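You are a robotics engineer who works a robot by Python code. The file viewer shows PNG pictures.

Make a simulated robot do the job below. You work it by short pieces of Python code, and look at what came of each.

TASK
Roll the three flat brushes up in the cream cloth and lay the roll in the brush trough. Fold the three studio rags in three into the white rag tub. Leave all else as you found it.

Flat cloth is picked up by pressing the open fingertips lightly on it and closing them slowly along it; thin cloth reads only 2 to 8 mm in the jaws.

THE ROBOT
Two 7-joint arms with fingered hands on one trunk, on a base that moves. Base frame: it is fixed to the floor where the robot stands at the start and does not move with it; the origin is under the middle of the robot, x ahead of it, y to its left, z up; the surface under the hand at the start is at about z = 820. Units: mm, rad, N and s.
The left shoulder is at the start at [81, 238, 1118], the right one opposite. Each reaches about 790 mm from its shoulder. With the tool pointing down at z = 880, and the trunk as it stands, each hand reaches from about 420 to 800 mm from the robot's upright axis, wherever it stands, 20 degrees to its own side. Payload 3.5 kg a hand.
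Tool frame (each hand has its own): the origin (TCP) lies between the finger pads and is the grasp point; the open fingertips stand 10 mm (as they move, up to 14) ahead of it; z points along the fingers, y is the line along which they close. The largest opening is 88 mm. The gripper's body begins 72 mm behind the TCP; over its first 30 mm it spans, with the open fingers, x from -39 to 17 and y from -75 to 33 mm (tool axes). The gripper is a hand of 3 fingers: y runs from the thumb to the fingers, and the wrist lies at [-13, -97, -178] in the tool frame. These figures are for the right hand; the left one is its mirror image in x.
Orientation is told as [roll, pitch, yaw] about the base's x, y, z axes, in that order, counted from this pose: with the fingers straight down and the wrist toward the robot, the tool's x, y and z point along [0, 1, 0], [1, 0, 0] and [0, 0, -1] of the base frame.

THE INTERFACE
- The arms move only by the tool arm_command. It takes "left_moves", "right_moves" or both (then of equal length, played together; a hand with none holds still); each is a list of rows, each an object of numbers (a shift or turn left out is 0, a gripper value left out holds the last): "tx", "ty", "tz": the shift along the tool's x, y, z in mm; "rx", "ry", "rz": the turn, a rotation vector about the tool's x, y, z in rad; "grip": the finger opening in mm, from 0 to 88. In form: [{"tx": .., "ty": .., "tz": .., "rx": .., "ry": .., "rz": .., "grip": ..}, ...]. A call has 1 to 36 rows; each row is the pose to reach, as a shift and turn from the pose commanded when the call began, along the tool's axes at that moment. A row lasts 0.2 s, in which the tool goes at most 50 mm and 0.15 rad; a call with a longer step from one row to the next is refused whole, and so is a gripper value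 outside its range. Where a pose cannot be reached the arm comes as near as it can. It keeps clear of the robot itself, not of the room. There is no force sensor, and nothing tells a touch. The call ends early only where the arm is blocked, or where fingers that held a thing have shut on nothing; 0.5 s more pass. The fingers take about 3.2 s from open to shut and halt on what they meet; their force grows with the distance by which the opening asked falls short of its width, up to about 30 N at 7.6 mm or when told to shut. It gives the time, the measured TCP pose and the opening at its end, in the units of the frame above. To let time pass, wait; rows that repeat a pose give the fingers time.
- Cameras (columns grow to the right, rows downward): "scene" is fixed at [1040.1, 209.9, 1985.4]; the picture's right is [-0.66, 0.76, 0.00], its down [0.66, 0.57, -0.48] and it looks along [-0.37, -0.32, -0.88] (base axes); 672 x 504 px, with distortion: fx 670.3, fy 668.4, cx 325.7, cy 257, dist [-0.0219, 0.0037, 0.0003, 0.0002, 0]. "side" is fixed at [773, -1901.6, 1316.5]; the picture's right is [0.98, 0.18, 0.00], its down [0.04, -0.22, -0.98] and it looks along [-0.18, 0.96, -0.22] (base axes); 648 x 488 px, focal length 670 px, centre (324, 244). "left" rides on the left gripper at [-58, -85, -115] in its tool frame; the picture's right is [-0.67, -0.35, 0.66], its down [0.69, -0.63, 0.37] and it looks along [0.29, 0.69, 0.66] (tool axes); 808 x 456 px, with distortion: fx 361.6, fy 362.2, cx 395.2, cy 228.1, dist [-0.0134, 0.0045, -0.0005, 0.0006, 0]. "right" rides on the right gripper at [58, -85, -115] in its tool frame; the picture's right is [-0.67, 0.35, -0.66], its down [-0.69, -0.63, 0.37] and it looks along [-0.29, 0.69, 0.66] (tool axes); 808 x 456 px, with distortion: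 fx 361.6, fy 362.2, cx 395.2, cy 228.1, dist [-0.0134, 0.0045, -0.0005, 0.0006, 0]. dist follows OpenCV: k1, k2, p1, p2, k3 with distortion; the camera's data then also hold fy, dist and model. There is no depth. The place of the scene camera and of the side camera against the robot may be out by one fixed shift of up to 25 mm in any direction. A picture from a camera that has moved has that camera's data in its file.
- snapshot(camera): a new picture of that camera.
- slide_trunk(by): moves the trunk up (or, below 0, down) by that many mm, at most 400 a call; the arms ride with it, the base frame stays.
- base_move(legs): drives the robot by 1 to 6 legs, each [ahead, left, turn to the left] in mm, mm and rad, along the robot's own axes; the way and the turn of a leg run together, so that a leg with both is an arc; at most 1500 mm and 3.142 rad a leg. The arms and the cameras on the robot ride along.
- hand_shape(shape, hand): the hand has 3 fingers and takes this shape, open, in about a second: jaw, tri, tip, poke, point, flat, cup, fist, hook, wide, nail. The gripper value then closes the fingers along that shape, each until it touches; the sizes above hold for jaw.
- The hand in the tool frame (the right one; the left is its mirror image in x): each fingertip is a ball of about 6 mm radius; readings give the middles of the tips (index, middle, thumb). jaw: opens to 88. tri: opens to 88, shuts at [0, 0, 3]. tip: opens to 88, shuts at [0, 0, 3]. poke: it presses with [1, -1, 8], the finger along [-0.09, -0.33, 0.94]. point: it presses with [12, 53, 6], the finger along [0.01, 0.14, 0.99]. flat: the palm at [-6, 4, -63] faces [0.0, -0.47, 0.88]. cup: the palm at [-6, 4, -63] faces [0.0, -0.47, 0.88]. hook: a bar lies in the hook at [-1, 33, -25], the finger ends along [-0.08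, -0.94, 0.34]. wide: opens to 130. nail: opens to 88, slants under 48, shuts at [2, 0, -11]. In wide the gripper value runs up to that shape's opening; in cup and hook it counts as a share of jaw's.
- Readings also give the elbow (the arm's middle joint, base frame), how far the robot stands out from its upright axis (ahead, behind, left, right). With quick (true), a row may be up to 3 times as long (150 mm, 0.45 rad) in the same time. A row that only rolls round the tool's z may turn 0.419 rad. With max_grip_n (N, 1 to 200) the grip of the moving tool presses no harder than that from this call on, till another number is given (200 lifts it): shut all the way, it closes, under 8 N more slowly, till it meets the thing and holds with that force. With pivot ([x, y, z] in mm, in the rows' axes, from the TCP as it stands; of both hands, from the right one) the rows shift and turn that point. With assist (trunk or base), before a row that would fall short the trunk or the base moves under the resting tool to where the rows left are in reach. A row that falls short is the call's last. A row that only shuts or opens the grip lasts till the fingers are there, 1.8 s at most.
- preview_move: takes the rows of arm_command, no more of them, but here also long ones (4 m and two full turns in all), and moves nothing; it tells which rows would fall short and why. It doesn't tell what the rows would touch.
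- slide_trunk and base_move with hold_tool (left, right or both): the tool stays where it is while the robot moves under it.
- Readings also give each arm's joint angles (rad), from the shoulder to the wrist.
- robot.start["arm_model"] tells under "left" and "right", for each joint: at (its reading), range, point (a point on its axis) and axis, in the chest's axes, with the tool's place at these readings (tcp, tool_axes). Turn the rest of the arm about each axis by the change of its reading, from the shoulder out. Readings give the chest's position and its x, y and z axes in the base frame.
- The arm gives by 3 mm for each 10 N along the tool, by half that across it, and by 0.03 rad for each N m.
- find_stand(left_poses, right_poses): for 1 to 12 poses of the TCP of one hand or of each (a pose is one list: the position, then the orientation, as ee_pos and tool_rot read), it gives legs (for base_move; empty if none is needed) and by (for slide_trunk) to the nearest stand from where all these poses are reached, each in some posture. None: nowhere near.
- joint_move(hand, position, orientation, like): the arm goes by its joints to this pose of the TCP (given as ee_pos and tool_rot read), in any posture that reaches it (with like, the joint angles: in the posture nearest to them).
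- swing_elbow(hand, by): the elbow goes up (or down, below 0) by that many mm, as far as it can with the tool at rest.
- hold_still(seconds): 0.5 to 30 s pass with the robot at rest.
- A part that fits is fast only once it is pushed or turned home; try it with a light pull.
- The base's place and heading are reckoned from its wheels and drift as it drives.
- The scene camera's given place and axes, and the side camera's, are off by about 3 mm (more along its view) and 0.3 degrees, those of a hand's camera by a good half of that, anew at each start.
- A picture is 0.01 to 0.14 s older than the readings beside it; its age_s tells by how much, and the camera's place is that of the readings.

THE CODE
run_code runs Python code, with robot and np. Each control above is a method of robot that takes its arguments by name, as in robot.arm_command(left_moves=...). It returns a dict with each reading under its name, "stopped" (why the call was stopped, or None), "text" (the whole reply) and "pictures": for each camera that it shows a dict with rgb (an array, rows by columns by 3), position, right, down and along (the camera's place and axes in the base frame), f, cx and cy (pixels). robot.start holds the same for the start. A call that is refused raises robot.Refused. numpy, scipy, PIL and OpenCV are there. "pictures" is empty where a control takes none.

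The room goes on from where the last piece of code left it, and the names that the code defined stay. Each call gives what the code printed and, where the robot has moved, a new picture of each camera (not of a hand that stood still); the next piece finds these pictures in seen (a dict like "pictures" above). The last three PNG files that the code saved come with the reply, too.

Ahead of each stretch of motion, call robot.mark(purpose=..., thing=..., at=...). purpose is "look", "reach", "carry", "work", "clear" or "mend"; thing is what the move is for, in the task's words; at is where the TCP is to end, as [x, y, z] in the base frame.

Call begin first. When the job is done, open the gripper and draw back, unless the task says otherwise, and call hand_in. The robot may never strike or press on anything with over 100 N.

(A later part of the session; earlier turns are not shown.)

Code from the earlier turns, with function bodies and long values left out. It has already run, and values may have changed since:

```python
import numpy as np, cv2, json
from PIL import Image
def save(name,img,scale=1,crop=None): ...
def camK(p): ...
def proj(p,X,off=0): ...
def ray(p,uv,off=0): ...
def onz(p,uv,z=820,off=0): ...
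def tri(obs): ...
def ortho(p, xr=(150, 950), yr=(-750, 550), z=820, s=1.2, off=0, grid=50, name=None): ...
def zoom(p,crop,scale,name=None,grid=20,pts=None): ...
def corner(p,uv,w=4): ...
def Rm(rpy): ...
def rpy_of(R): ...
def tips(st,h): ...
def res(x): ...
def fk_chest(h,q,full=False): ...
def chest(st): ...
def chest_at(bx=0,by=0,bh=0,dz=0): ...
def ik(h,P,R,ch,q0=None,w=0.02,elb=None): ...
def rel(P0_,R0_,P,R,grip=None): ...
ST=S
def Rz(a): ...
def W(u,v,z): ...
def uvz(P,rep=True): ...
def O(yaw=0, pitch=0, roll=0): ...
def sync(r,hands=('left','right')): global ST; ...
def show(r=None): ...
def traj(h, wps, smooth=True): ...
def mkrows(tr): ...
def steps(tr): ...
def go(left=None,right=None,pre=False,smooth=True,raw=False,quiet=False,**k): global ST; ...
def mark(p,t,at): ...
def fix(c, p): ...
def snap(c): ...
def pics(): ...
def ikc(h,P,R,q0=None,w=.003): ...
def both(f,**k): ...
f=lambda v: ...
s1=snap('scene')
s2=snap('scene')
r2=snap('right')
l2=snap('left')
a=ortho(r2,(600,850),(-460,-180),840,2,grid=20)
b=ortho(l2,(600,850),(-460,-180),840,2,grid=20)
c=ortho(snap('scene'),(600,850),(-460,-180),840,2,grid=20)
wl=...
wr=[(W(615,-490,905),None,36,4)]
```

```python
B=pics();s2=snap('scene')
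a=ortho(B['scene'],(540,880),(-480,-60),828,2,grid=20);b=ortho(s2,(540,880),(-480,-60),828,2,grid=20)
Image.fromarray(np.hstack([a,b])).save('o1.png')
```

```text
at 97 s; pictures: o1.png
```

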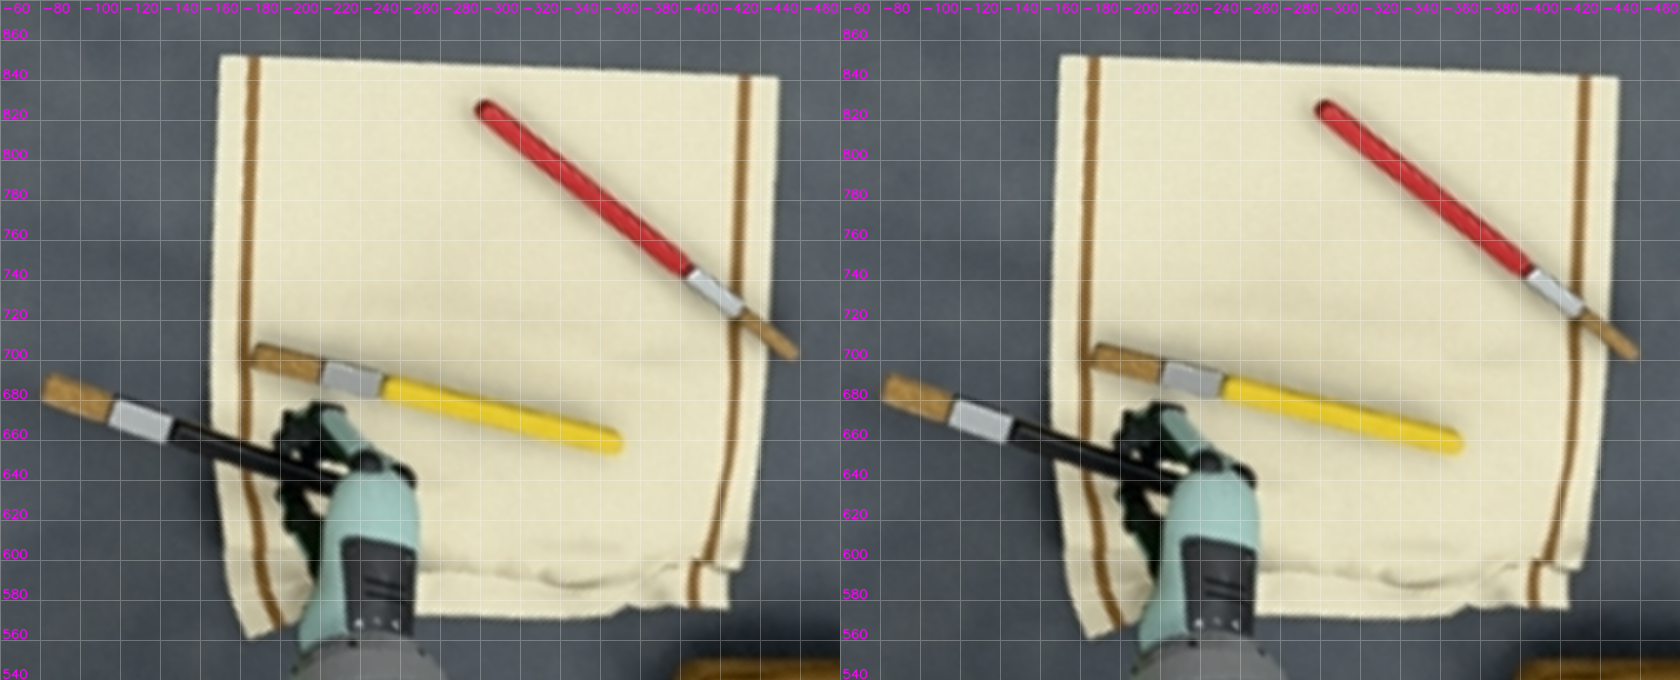

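```python
wl=[(W(660,-110,900),O(-8,0,10),None,5)]
wr=[(W(655,-360,885),O(-8,0,0),30,5),(W(678,-289,858),O(-14,0,0),28,4)]
if 'every row' in go(left=wl,right=wr,pre=True):
    mark('mend','yellow flat brush',W(678,-289,833))
    r=go(left=wl,right=wr)
    p=snap('right');ortho(p,(620,760),(-420,-160),828.5,4,grid=20,name='o1.png')
```

```text
{'left': (9, 16.1, 0.024), 'right': (9, 31.2, 0.028)}
every row is in reach
t 99.9 stopped None
left uvz [ 661.37 -108.06  899.5 ] rpy [10.08  0.   -8.08] w 6.4 err [ 1.21  2.05 -0.5 ] elb [ 358.   85. 1025.] q [1.772, 1.075, -1.063, 1.548, 1.588, -1.648, 1.183]
right uvz [ 677.86 -288.31  856.8 ] rpy [ -0.23  -0.11 -13.92] w 29.4 err [-0.2   0.67 -1.2 ] elb [ 402. -507. 1036.] q [2.04, 0.401, -1.386, 0.998, 1.592, -1.658, 1.827]
at 100 s; pictures: scene, right, left, side, o1.png
```

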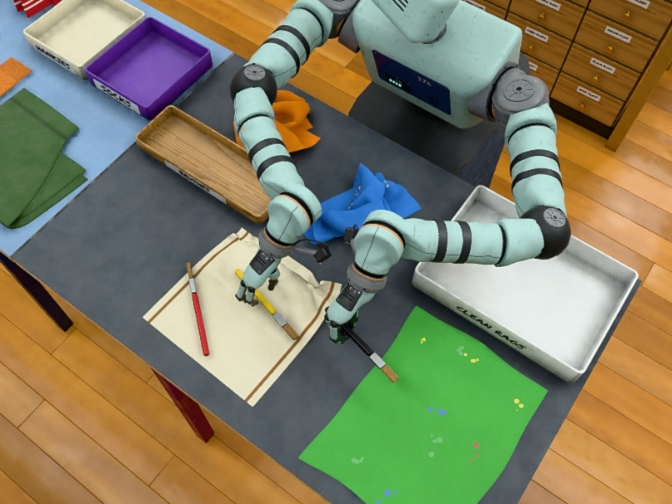

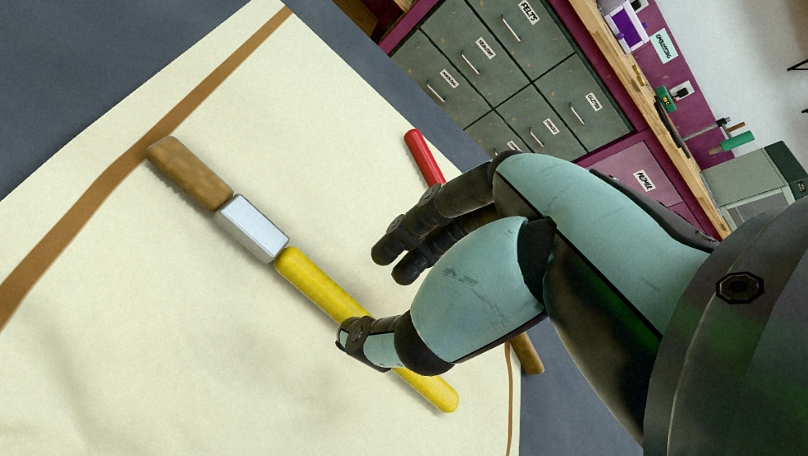

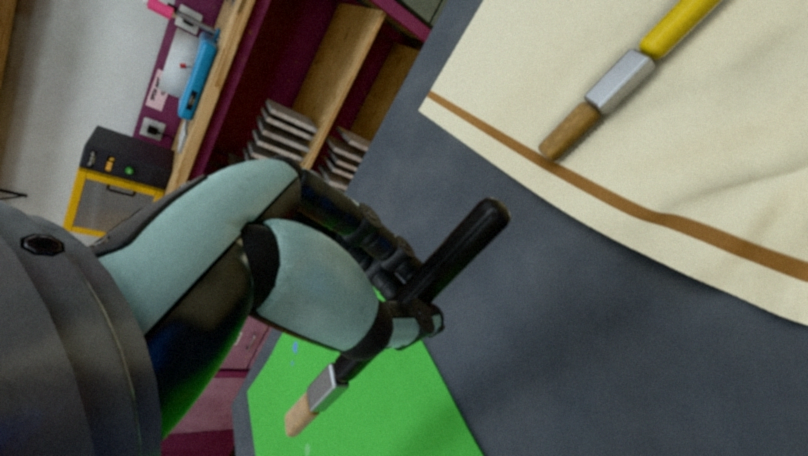

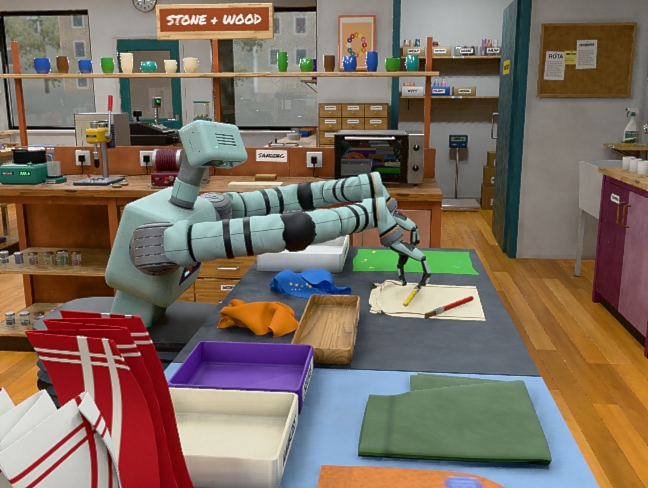

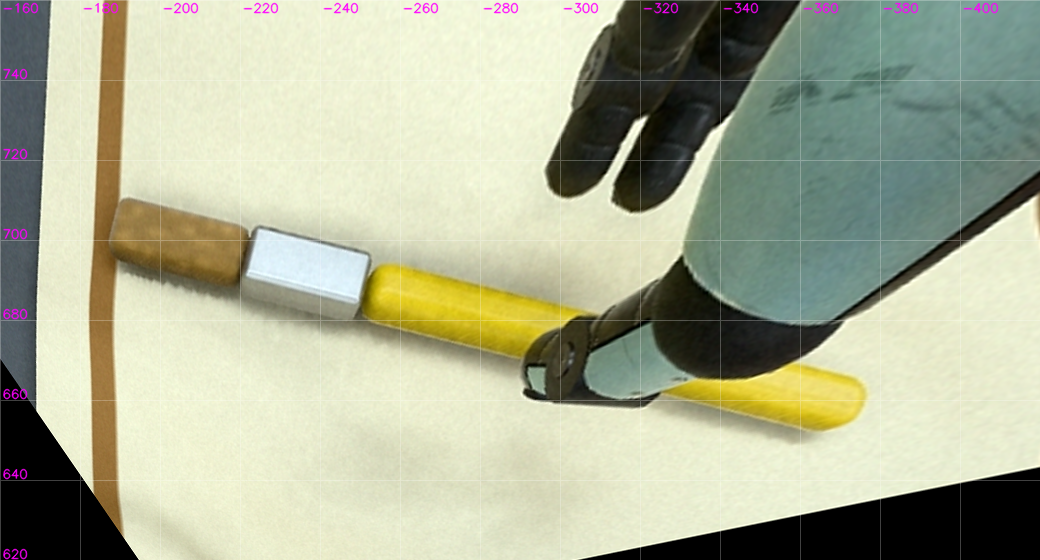

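```python
for o in[(-38,0,8),(-38,-5,8),(-38,0,14),(-38,-6,12)]: print(o,ikc('right',W(754,-393,833),O(*o)))
mark('mend','yellow flat brush',W(680.5,-284,833))
r=go(right=[(W(680.5,-284.5,842),O(-13.6,0,0),26,2),(W(680.5,-284.5,833.3),None,26,2),(None,None,0,1)],max_grip_n=6);print(r['right_fingertips'])
if 6<r['right_gripper_width']<18:
    mark('carry','yellow flat brush',W(644,-307,834))
    r=go(right=[(W(678,-286,846),None,None,2),(W(648,-305,846),O(-1,0,0),None,4),(W(644,-307,833.8),O(-.5,0,0),None,3)])
    r=go(right=[(None,None,22,1),(W(644,-307,853),None,24,2),(W(700,-400,880),O(-20,-3,6),28,5)])
```

```text
(-38, 0, 8) (array([ 1.97,  0.39, -1.41,  0.6 ,  1.52, -1.51,  1.88]), 0.0, array([ 406., -507., 1011.]))
(-38, -5, 8) (array([ 1.96,  0.42, -1.45,  0.72,  1.45, -1.52,  1.99]), 0.0, array([ 407., -517., 1012.]))
(-38, 0, 14) (array([ 1.94,  0.5 , -1.4 ,  0.8 ,  1.47, -1.45,  2.  ]), 0.0, array([ 408., -541., 1011.]))
(-38, -6, 12) (array([ 1.94,  0.49, -1.45,  0.86,  1.39, -1.48,  2.08]), 0.0, array([ 408., -539., 1012.]))
t 102.6 stopped None
left uvz [ 661.28 -107.95  899.6 ] rpy [10.08  0.   -8.08] w 6.4 err [ 1.11  2.15 -0.4 ] elb [ 358.   85. 1025.] q [1.772, 1.075, -1.063, 1.548, 1.588, -1.648, 1.183]
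right uvz [ 680.62 -284.02  832.7 ] rpy [ -0.29   0.   -13.41] w 7.8 err [ 0.08  0.48 -0.6 ] elb [ 402. -502. 1022.] q [2.004, 0.372, -1.395, 0.969, 1.545, -1.611, 1.808]
[[4.8, 9.6, 2.8], [-10.2, 10.0, 2.7], [-0.6, -12.6, 3.5]]
t 104.8 stopped None
left uvz [ 661.45 -108.26  899.6 ] rpy [10.08  0.   -8.08] w 6.4 err [ 1.31  1.85 -0.4 ] elb [ 358.   85. 1025.] q [1.77, 1.073, -1.063, 1.546, 1.588, -1.648, 1.183]
right uvz [ 643.11 -306.93  832.9 ] rpy [ 0.   0.4 -0.4] w 7.6 err [-0.89 -0.   -0.9 ] elb [ 403. -571. 1029.] q [1.962, 0.6, -1.389, 1.36, 1.524, -1.536, 1.735]
t 108.0 stopped None
left uvz [ 661.22 -108.64  899.7 ] rpy [10.2   0.   -8.08] w 6.4 err [ 1.11  1.45 -0.3 ] elb [ 357.   85. 1026.] q [1.768, 1.073, -1.065, 1.546, 1.587, -1.646, 1.183]
right uvz [ 700.07 -400.11  879.2 ] rpy [  6.19  -2.92 -19.6 ] w 26.0 err [ 0.08 -0.1  -0.8 ] elb [ 395. -611. 1049.] q [1.991, 0.747, -1.389, 1.274, 1.536, -1.555, 1.878]
at 108 s; pictures: scene, right, side
```

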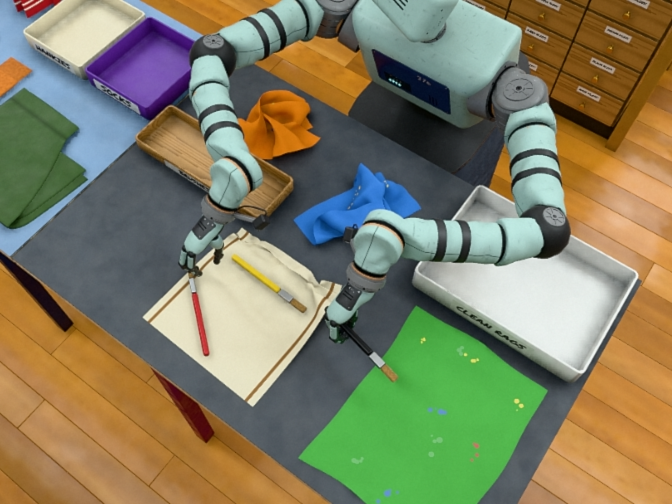

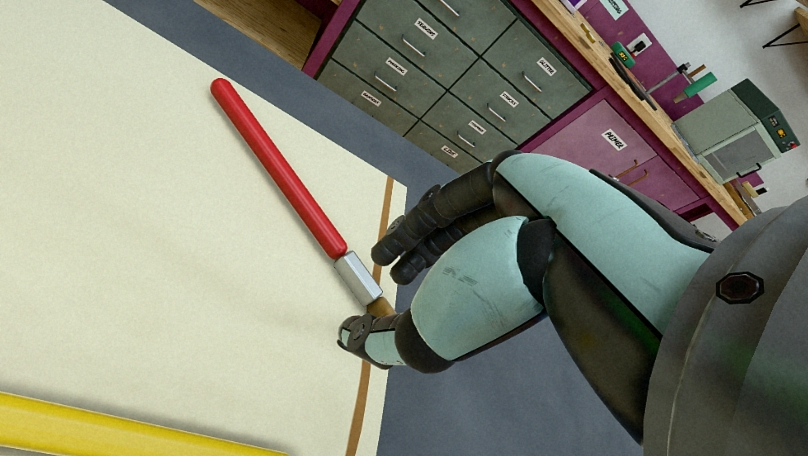

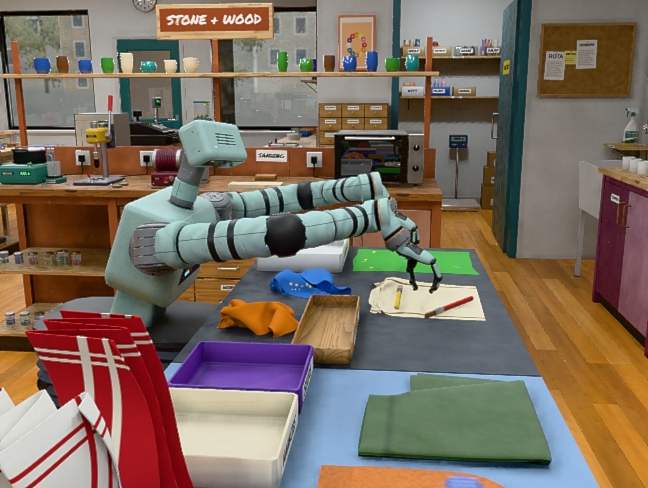

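```python
B=pics();B['left']=snap('left')
a=ortho(B['right'],(620,860),(-480,-180),829,2.5,grid=20);b=ortho(B['scene'],(620,860),(-480,-180),829,2.5,grid=20)
Image.fromarray(np.hstack([a,b])).save('o1.png')
e=tri([(B['left'],(294,430)),(B['scene'],(393.5,378))]);print('black tip',e,uvz(ST['left_ee_pos']))
print(onz(B['left'],[(494,207)],899),onz(B['left'],[(494,207)],903),onz(B['left'],[(294,430)],e[0][2]))
```

```text
black tip (array([683.56,  10.46, 895.87]), [0.6680780667083509, 0.6680780667083482]) [ 661.22 -108.64  899.7 ]
[[ 652.55 -158.75  899.  ]] [[ 649.24 -159.31  903.  ]] [[683.94   9.84 895.87]]
at 108 s; pictures: o1.png
```

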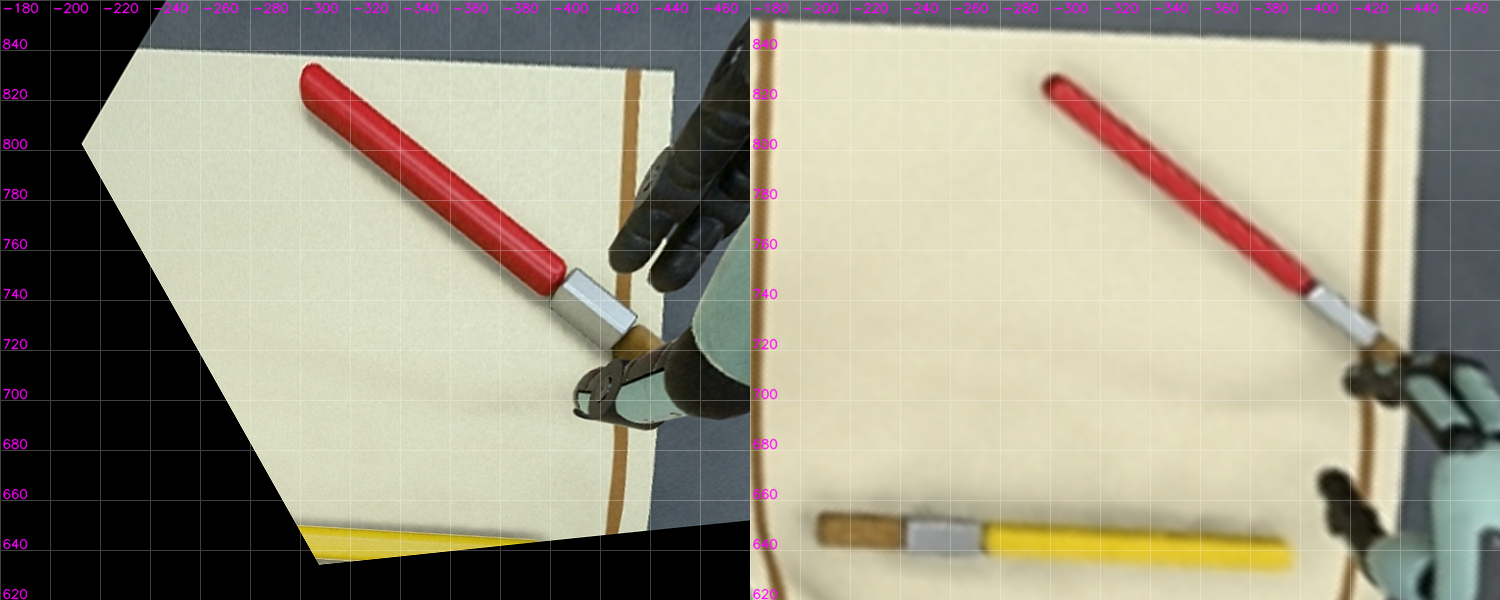

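```python
wr=[(W(756,-388,860),O(-37,0,8),27,5),(W(759.5,-387,842),O(-38.5,0,8),26,2),(W(759.5,-387,833.3),None,26,2),(None,None,0,1)]
if 'every row' in go(right=wr,pre=True):
    mark('mend','red flat brush',W(759.5,-387,833))
    r=go(right=wr,max_grip_n=6);print(r['right_fingertips'])
    if 5<r['right_gripper_width']<18:
        mark('carry','red flat brush',W(669,-313,834))
        r=go(right=[(W(757,-385,848),None,None,2),(W(680,-320,852),O(-6,0,8),None,7),(W(669.5,-313,843),O(-2,0,8),None,2)])
        p=snap('right');ortho(p,(620,720),(-420,-180),836,4,grid=20,name='o1.png')
```

```text
{'right': (10, 17.3, 0.06)}
every row is in reach
t 111.7 stopped None
left uvz [ 661.36 -108.15  899.6 ] rpy [10.08  0.   -8.08] w 7.8 err [ 1.21  1.95 -0.4 ] elb [ 357.   85. 1026.] q [1.768, 1.073, -1.065, 1.548, 1.587, -1.646, 1.183]
right uvz [ 762.39 -385.36  832.7 ] rpy [  7.68   0.11 -38.22] w 3.2 err [ 2.74  1.87 -0.6 ] elb [ 397. -475. 1010.] q [1.984, 0.276, -1.379, 0.398, 1.511, -1.477, 1.773]
[[6.5, 7.9, 4.0], [-8.8, 8.8, 4.7], [-0.2, -11.5, 3.5]]
at 112 s; pictures: scene, right, side
```

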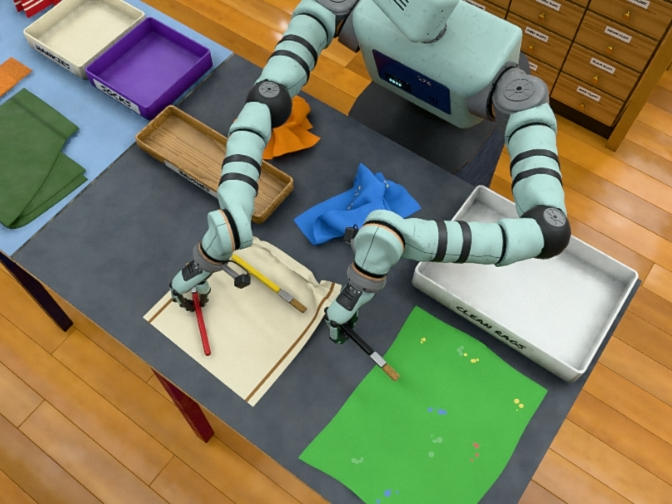

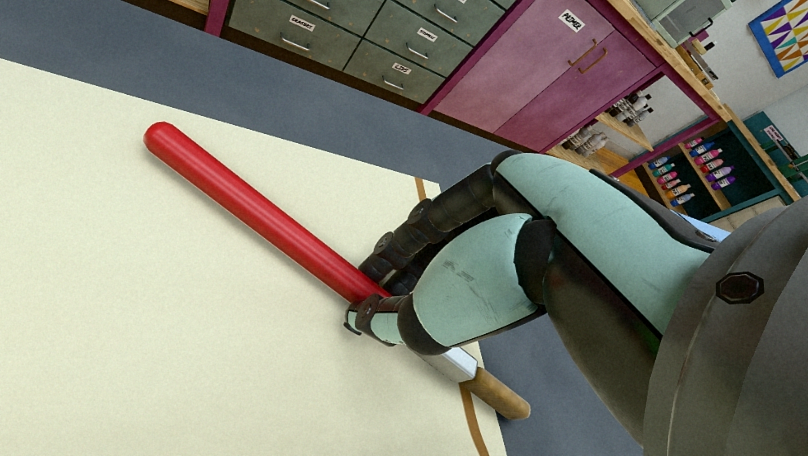

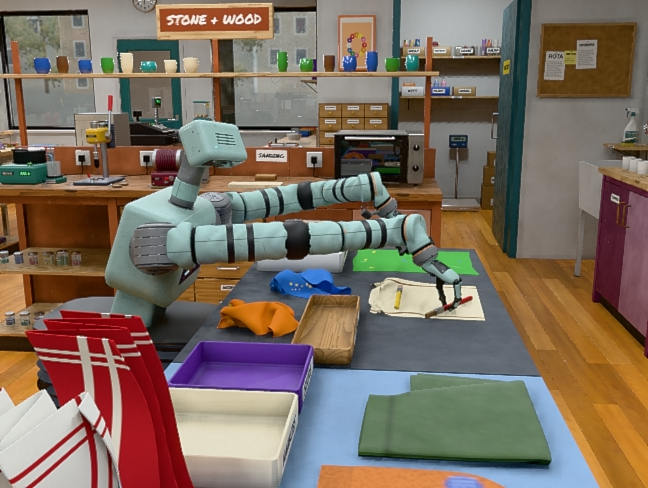

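```python
mark('carry','red flat brush',W(669,-313,834))
r=go(right=[(W(757,-385,847),None,None,3),(W(680,-320,852),O(-6,0,8),None,7),(W(669.5,-313,843),O(-2,0,8),None,2)])
p=snap('right');ortho(p,(620,720),(-420,-180),836,4,grid=20,name='o1.png');
```

```text
t 114.5 stopped None
left uvz [ 661.45 -108.36  899.6 ] rpy [10.08  0.   -8.08] w 7.8 err [ 1.31  1.75 -0.4 ] elb [ 357.   85. 1026.] q [1.768, 1.073, -1.065, 1.546, 1.587, -1.644, 1.183]
right uvz [ 668.82 -312.75  842.4 ] rpy [ 7.91  0.23 -1.78] w 3.0 err [-0.7   0.19 -0.6 ] elb [ 402. -584. 1023.] q [1.925, 0.634, -1.337, 1.292, 1.497, -1.393, 1.658]
at 114 s; pictures: scene, right, side, o1.png
```

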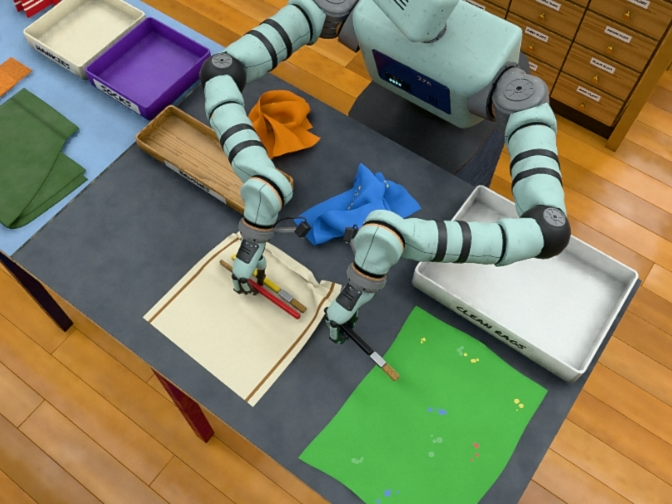

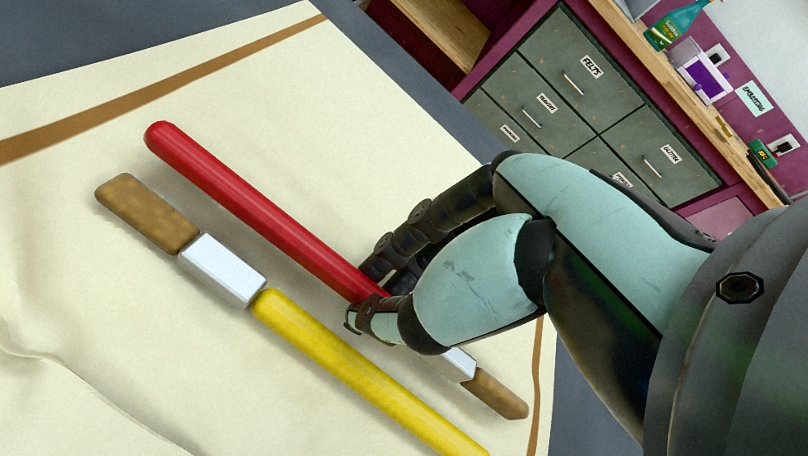

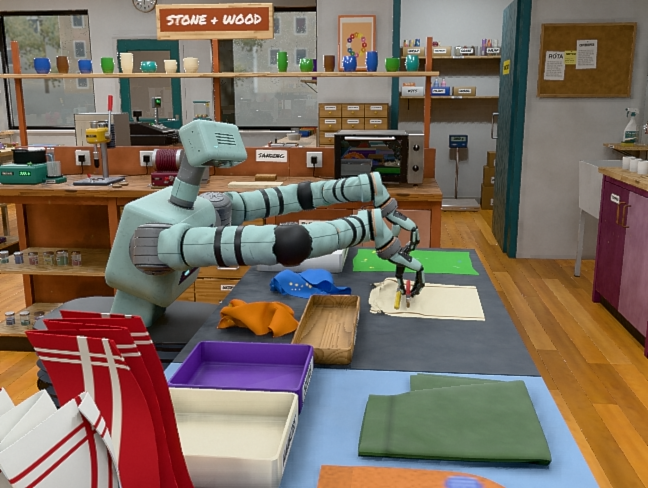

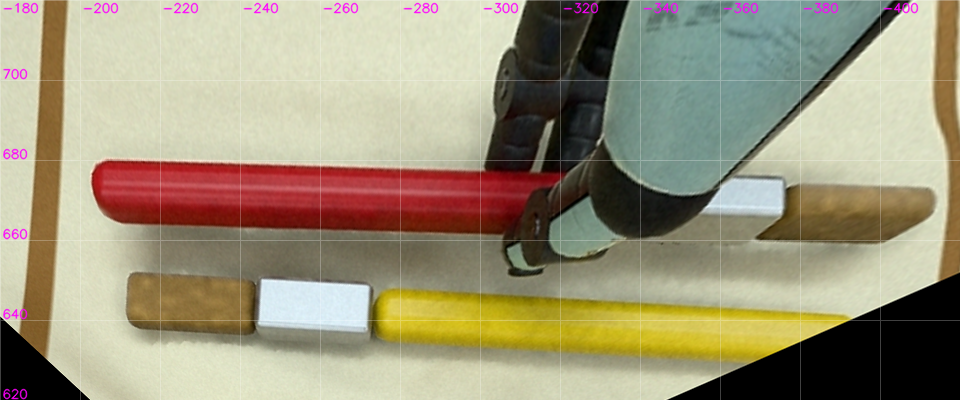

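```python
mark('carry','red flat brush',W(671,-311,835))
r=go(right=[(W(671,-311,834.5),O(-2.5,0,8),None,2)],quiet=True)
mark('carry','black flat brush',W(696,-338,835))
wr=[(W(673,-311,834.5),None,17,2),(W(673,-312,858),None,22,2),(W(625,-450,895),O(0,0,4),30,5),(W(600,-505,895),O(0,0,0),32,4)]
wl=[(None,None,None,4),(W(690,-250,875),O(-2,0,10),None,5),(W(695,-335,850),O(0.5,0,10),None,4),(W(695,-338,836),None,None,3)]
if 'every row' in go(left=wl,right=wr,pre=True):
    r=go(left=wl,right=wr)
    p=snap('left');ortho(p,(620,720),(-440,-180),830,4,grid=20,name='o1.png');
```

```text
{'left': (16, 38.0, 0.021), 'right': (16, 39.3, 0.017)}
every row is in reach
t 120.4 stopped None
left uvz [ 696.06 -336.57  835.7 ] rpy [10.2   0.11  0.4 ] w 5.1 err [ 0.94  1.52 -0.3 ] elb [ 402. -141. 1004.] q [1.95, 0.309, -1.232, 0.836, 1.407, -1.641, 1.431]
right uvz [ 600.81 -505.33  894.3 ] rpy [-0.11  0.23  0.28] w 32.7 err [ 0.84 -0.26 -0.7 ] elb [ 323. -744. 1062.] q [1.902, 1.25, -1.288, 1.833, 1.667, -1.506, 1.524]
at 120 s; pictures: scene, right, left, side, o1.png
```

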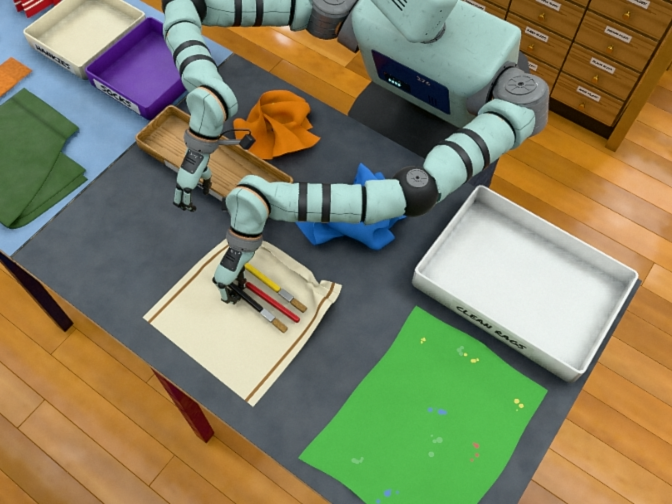

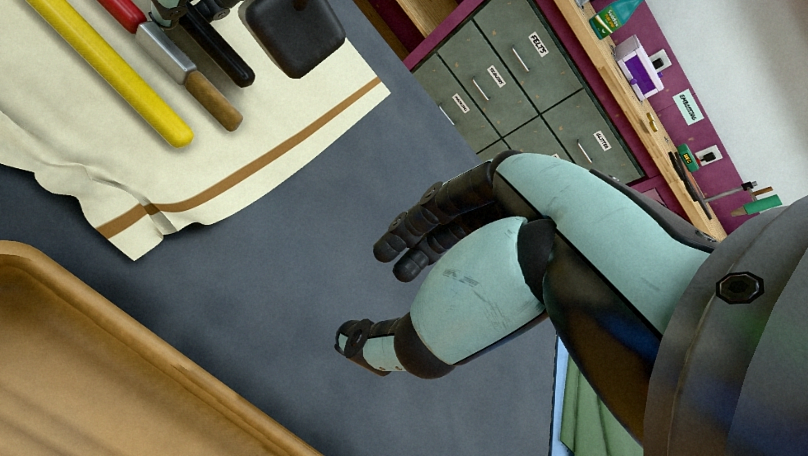

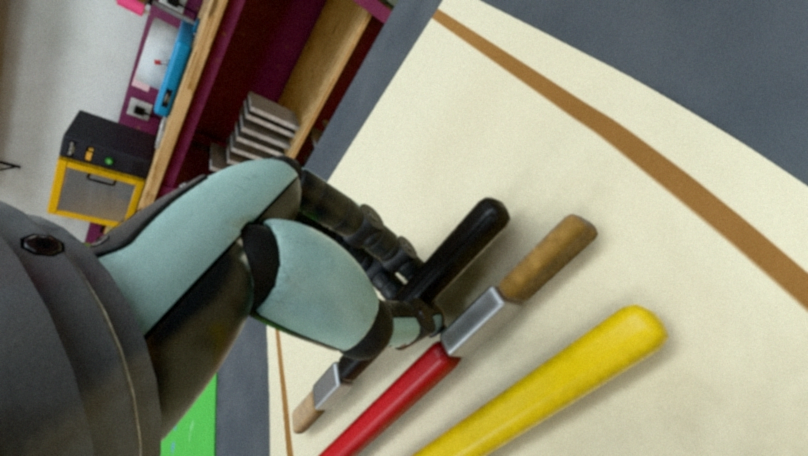

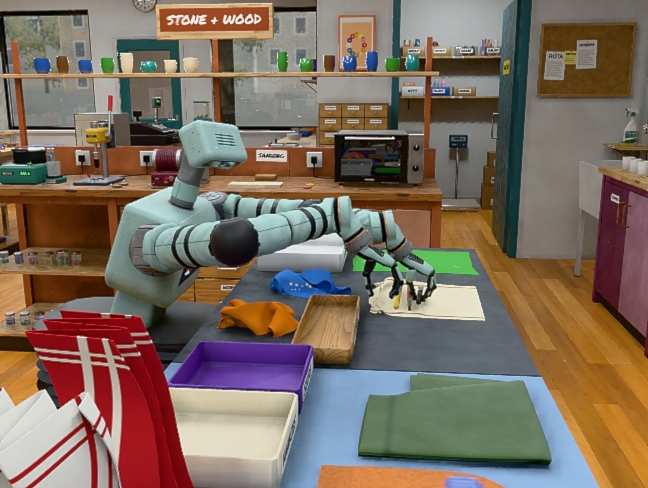

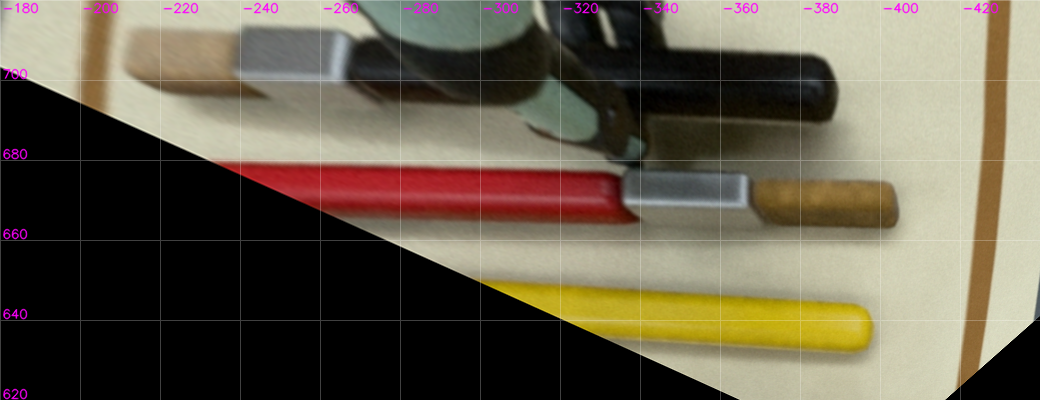

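```python
wl=[(W(698,-338,835),None,17,2),(W(697,-336,860),None,22,2),(W(625,-245,875),O(0,0,3),32,5),(W(596,-224,858),O(0,-1,0),34,3)]
wr=[(None,None,None,5),(W(598,-410,875),O(0,-1,0),34,4),(W(598,-386,858),None,34,3)]
if 'every row' in go(left=wl,right=wr,pre=True):
    mark('reach','cream cloth near edge',W(596,-224,830))
    r=go(left=wl,right=wr)
```

```text
{'left': (12, 30.5, 0.024), 'right': (12, 32.6, 0.004)}
every row is in reach
t 124.6 stopped None
left uvz [ 597.63 -223.12  857.3 ] rpy [-0.17 -0.92  0.23] w 32.4 err [ 1.55  1.01 -0.7 ] elb [ 377.   52. 1011.] q [1.77, 0.939, -1.148, 1.801, 1.531, -1.745, 1.812]
right uvz [ 598.21 -385.61  857.7 ] rpy [ 0.11 -0.8   0.28] w 34.3 err [ 0.18  0.4  -0.3 ] elb [ 378. -662. 1053.] q [1.957, 0.922, -1.386, 1.763, 1.555, -1.573, 1.82]
at 125 s; pictures: scene, right, left, side
```

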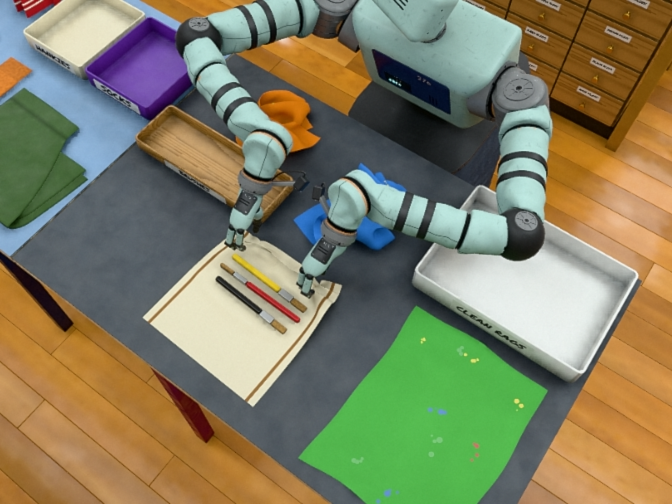

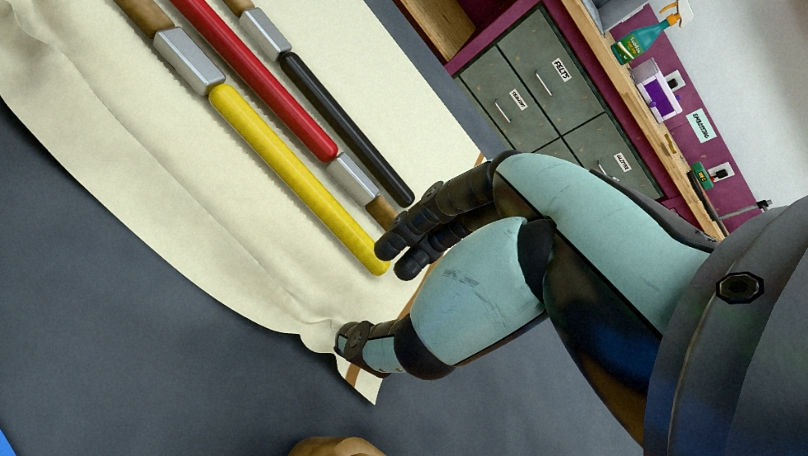

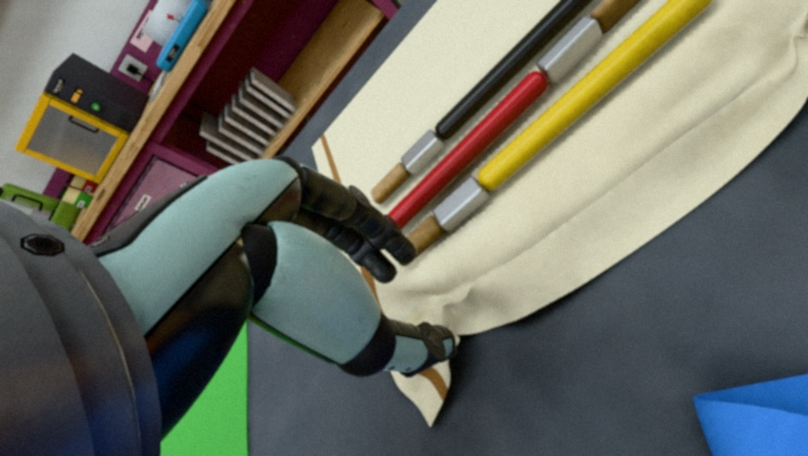

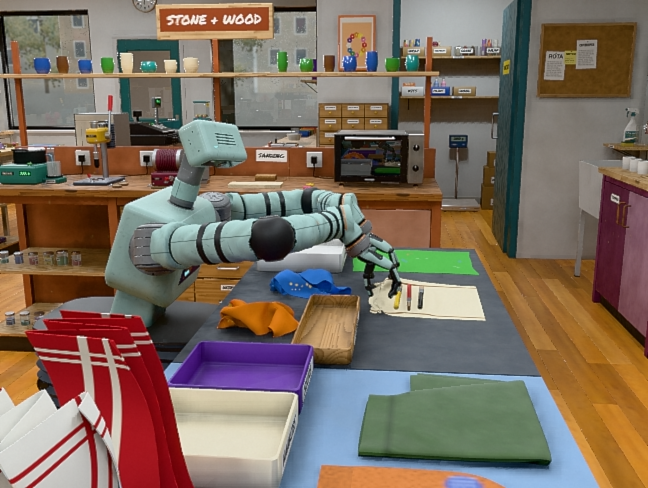

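```python
B=pics()
a=ortho(B['left'],(540,730),(-460,-150),827,3,grid=20);b=ortho(B['right'],(540,730),(-460,-150),827,3,grid=20);c=ortho(snap('scene'),(540,730),(-460,-150),827,3,grid=20)
Image.fromarray(np.vstack([a,b,c])).save('o1.png')
zoom(B['side'],(340,250,490,330),9,'z1.png',10)
print('left corner',tri([(B['left'],(431,428)),(B['scene'],(341.5,284))]))
```

```text
left corner (array([ 561.07, -185.63,  824.8 ]), [1.8877401147834012, 1.8877401147833248])
at 125 s; pictures: o1.png, z1.png
```

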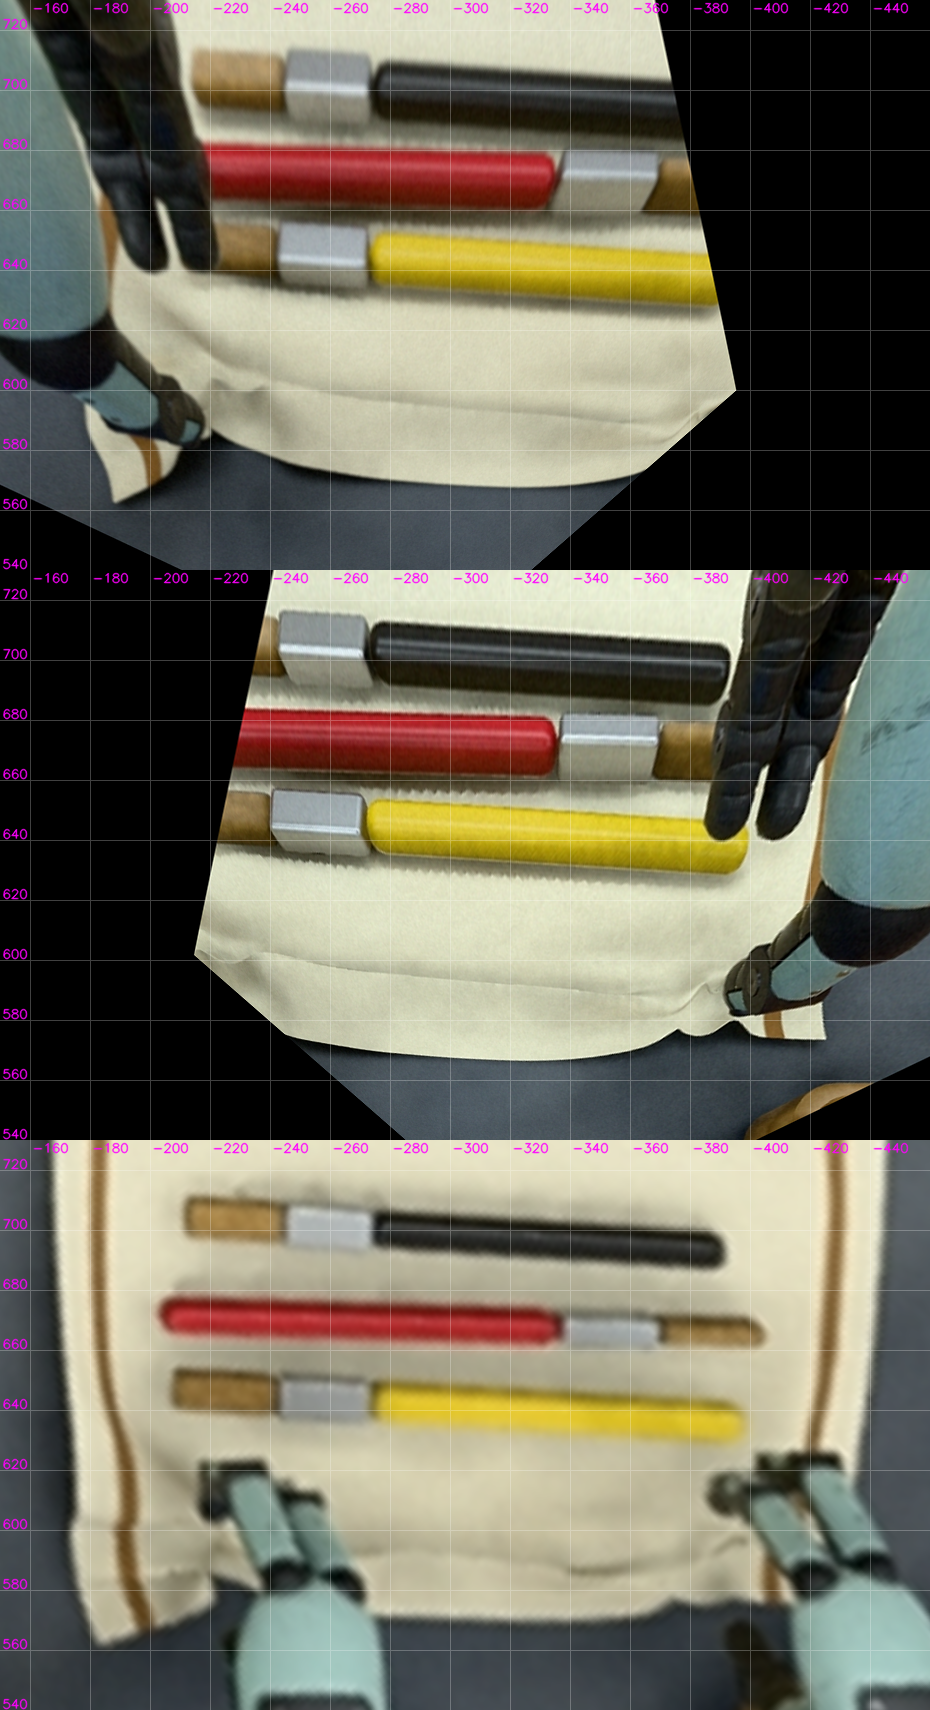

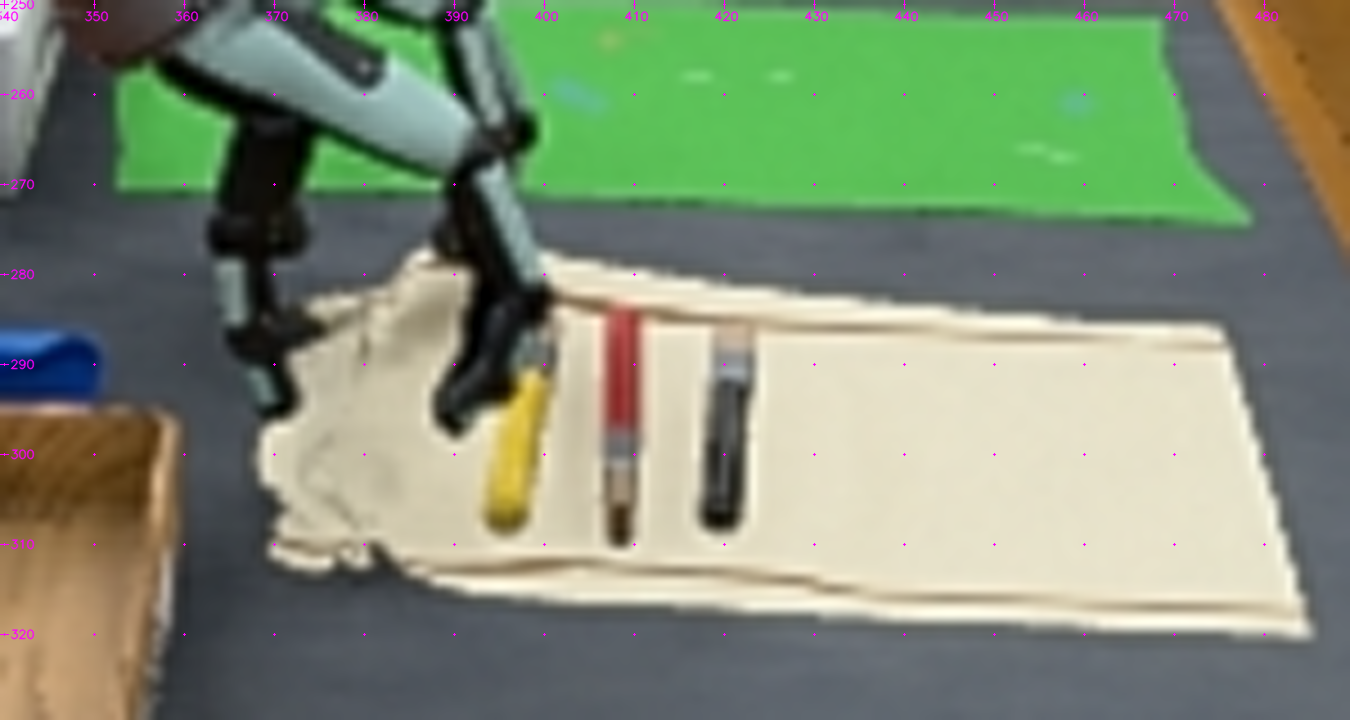

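```python
mark('reach','cream cloth near edge',W(596,-226,830))
wl=[(W(596,-226,840),O(0,-3,0),38,2),(W(596,-226,829.5),None,38,2),(W(596,-229,829.5),None,0,10),(None,None,0,2)]
wr=[(W(593,-387,840),O(0,-3,0),38,2),(W(593,-387,829.5),None,38,2),(W(593,-384,829.5),None,0,10),(None,None,0,2)]
r=go(left=wl,right=wr,max_grip_n=7);print(r['left_fingertips'],r['right_fingertips'])
```

```text
t 128.9 stopped None
left uvz [ 597.37 -227.51  829.3 ] rpy [-0.23 -2.98  0.17] w 8.5 err [ 1.24  1.59 -0.2 ] elb [378.  51. 993.] q [1.712, 0.92, -1.169, 1.829, 1.41, -1.709, 1.848]
right uvz [ 592.71 -384.26  829.  ] rpy [ 0.11 -2.98  0.4 ] w 8.3 err [-0.27 -0.28 -0.5 ] elb [ 379. -664. 1037.] q [1.902, 0.916, -1.41, 1.82, 1.433, -1.552, 1.895]
[[-5.0, 7.8, 2.4], [8.4, 8.0, 2.2], [-0.9, -4.2, -0.1]] [[5.2, 7.1, 1.7], [-8.6, 7.5, 2.0], [0.9, -3.6, -0.3]]
at 129 s; pictures: scene, right, left, side
```

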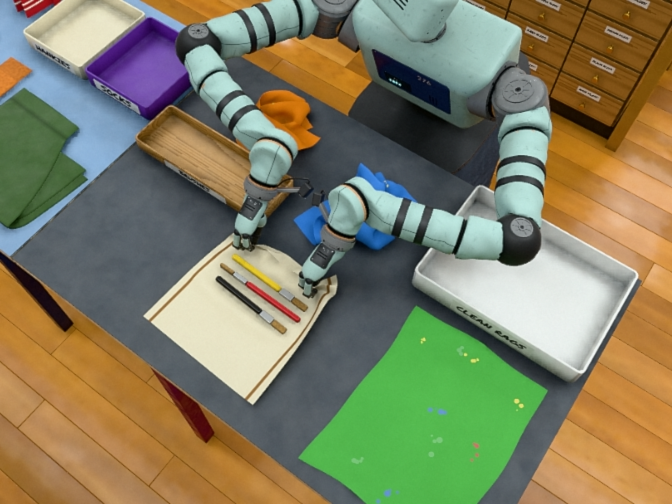

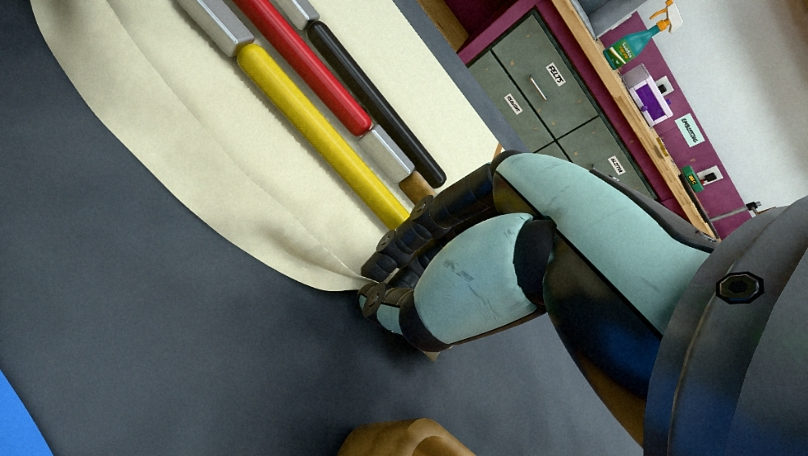

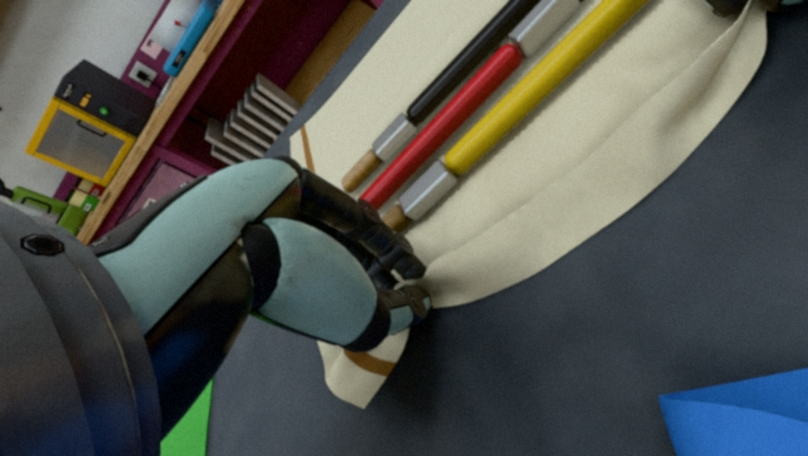

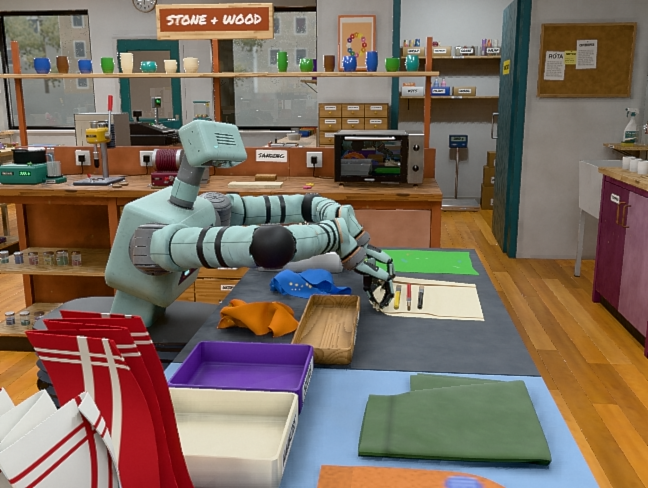

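```python
wl=[(W(599,-230,846),O(0,2,0),None,3),(W(614,-230,870),O(0,12,0),None,3),(W(640,-230,884),O(0,20,0),None,3)]
wr=[(W(596,-383,846),O(0,2,0),None,3),(W(611,-383,870),O(0,12,0),None,3),(W(636,-383,884),O(0,20,0),None,3)]
mark('work','cream cloth',W(640,-230,884))
r=go(left=wl,right=wr)
B=pics();s1=snap('scene');ortho(s1,(520,880),(-480,-130),828,3,grid=20,name='o1.png');zoom(snap('side'),(340,250,490,330),9,'z1.png',10);
```

```text
t 132.0 stopped None
left uvz [ 641.96 -229.37  883.  ] rpy [-0.11 20.   -0.12] w 8.3 err [ 1.91  0.79 -1.  ] elb [ 400.  -23. 1031.] q [1.915, 0.709, -1.124, 1.141, 1.963, -1.908, 1.452]
right uvz [ 636.65 -383.15  883.2 ] rpy [-0.   19.88  0.28] w 8.3 err [ 0.66 -0.1  -0.8 ] elb [ 396. -596. 1058.] q [2.026, 0.705, -1.332, 1.14, 2.049, -1.761, 1.419]
at 133 s; pictures: scene, right, left, side, o1.png, z1.png
```

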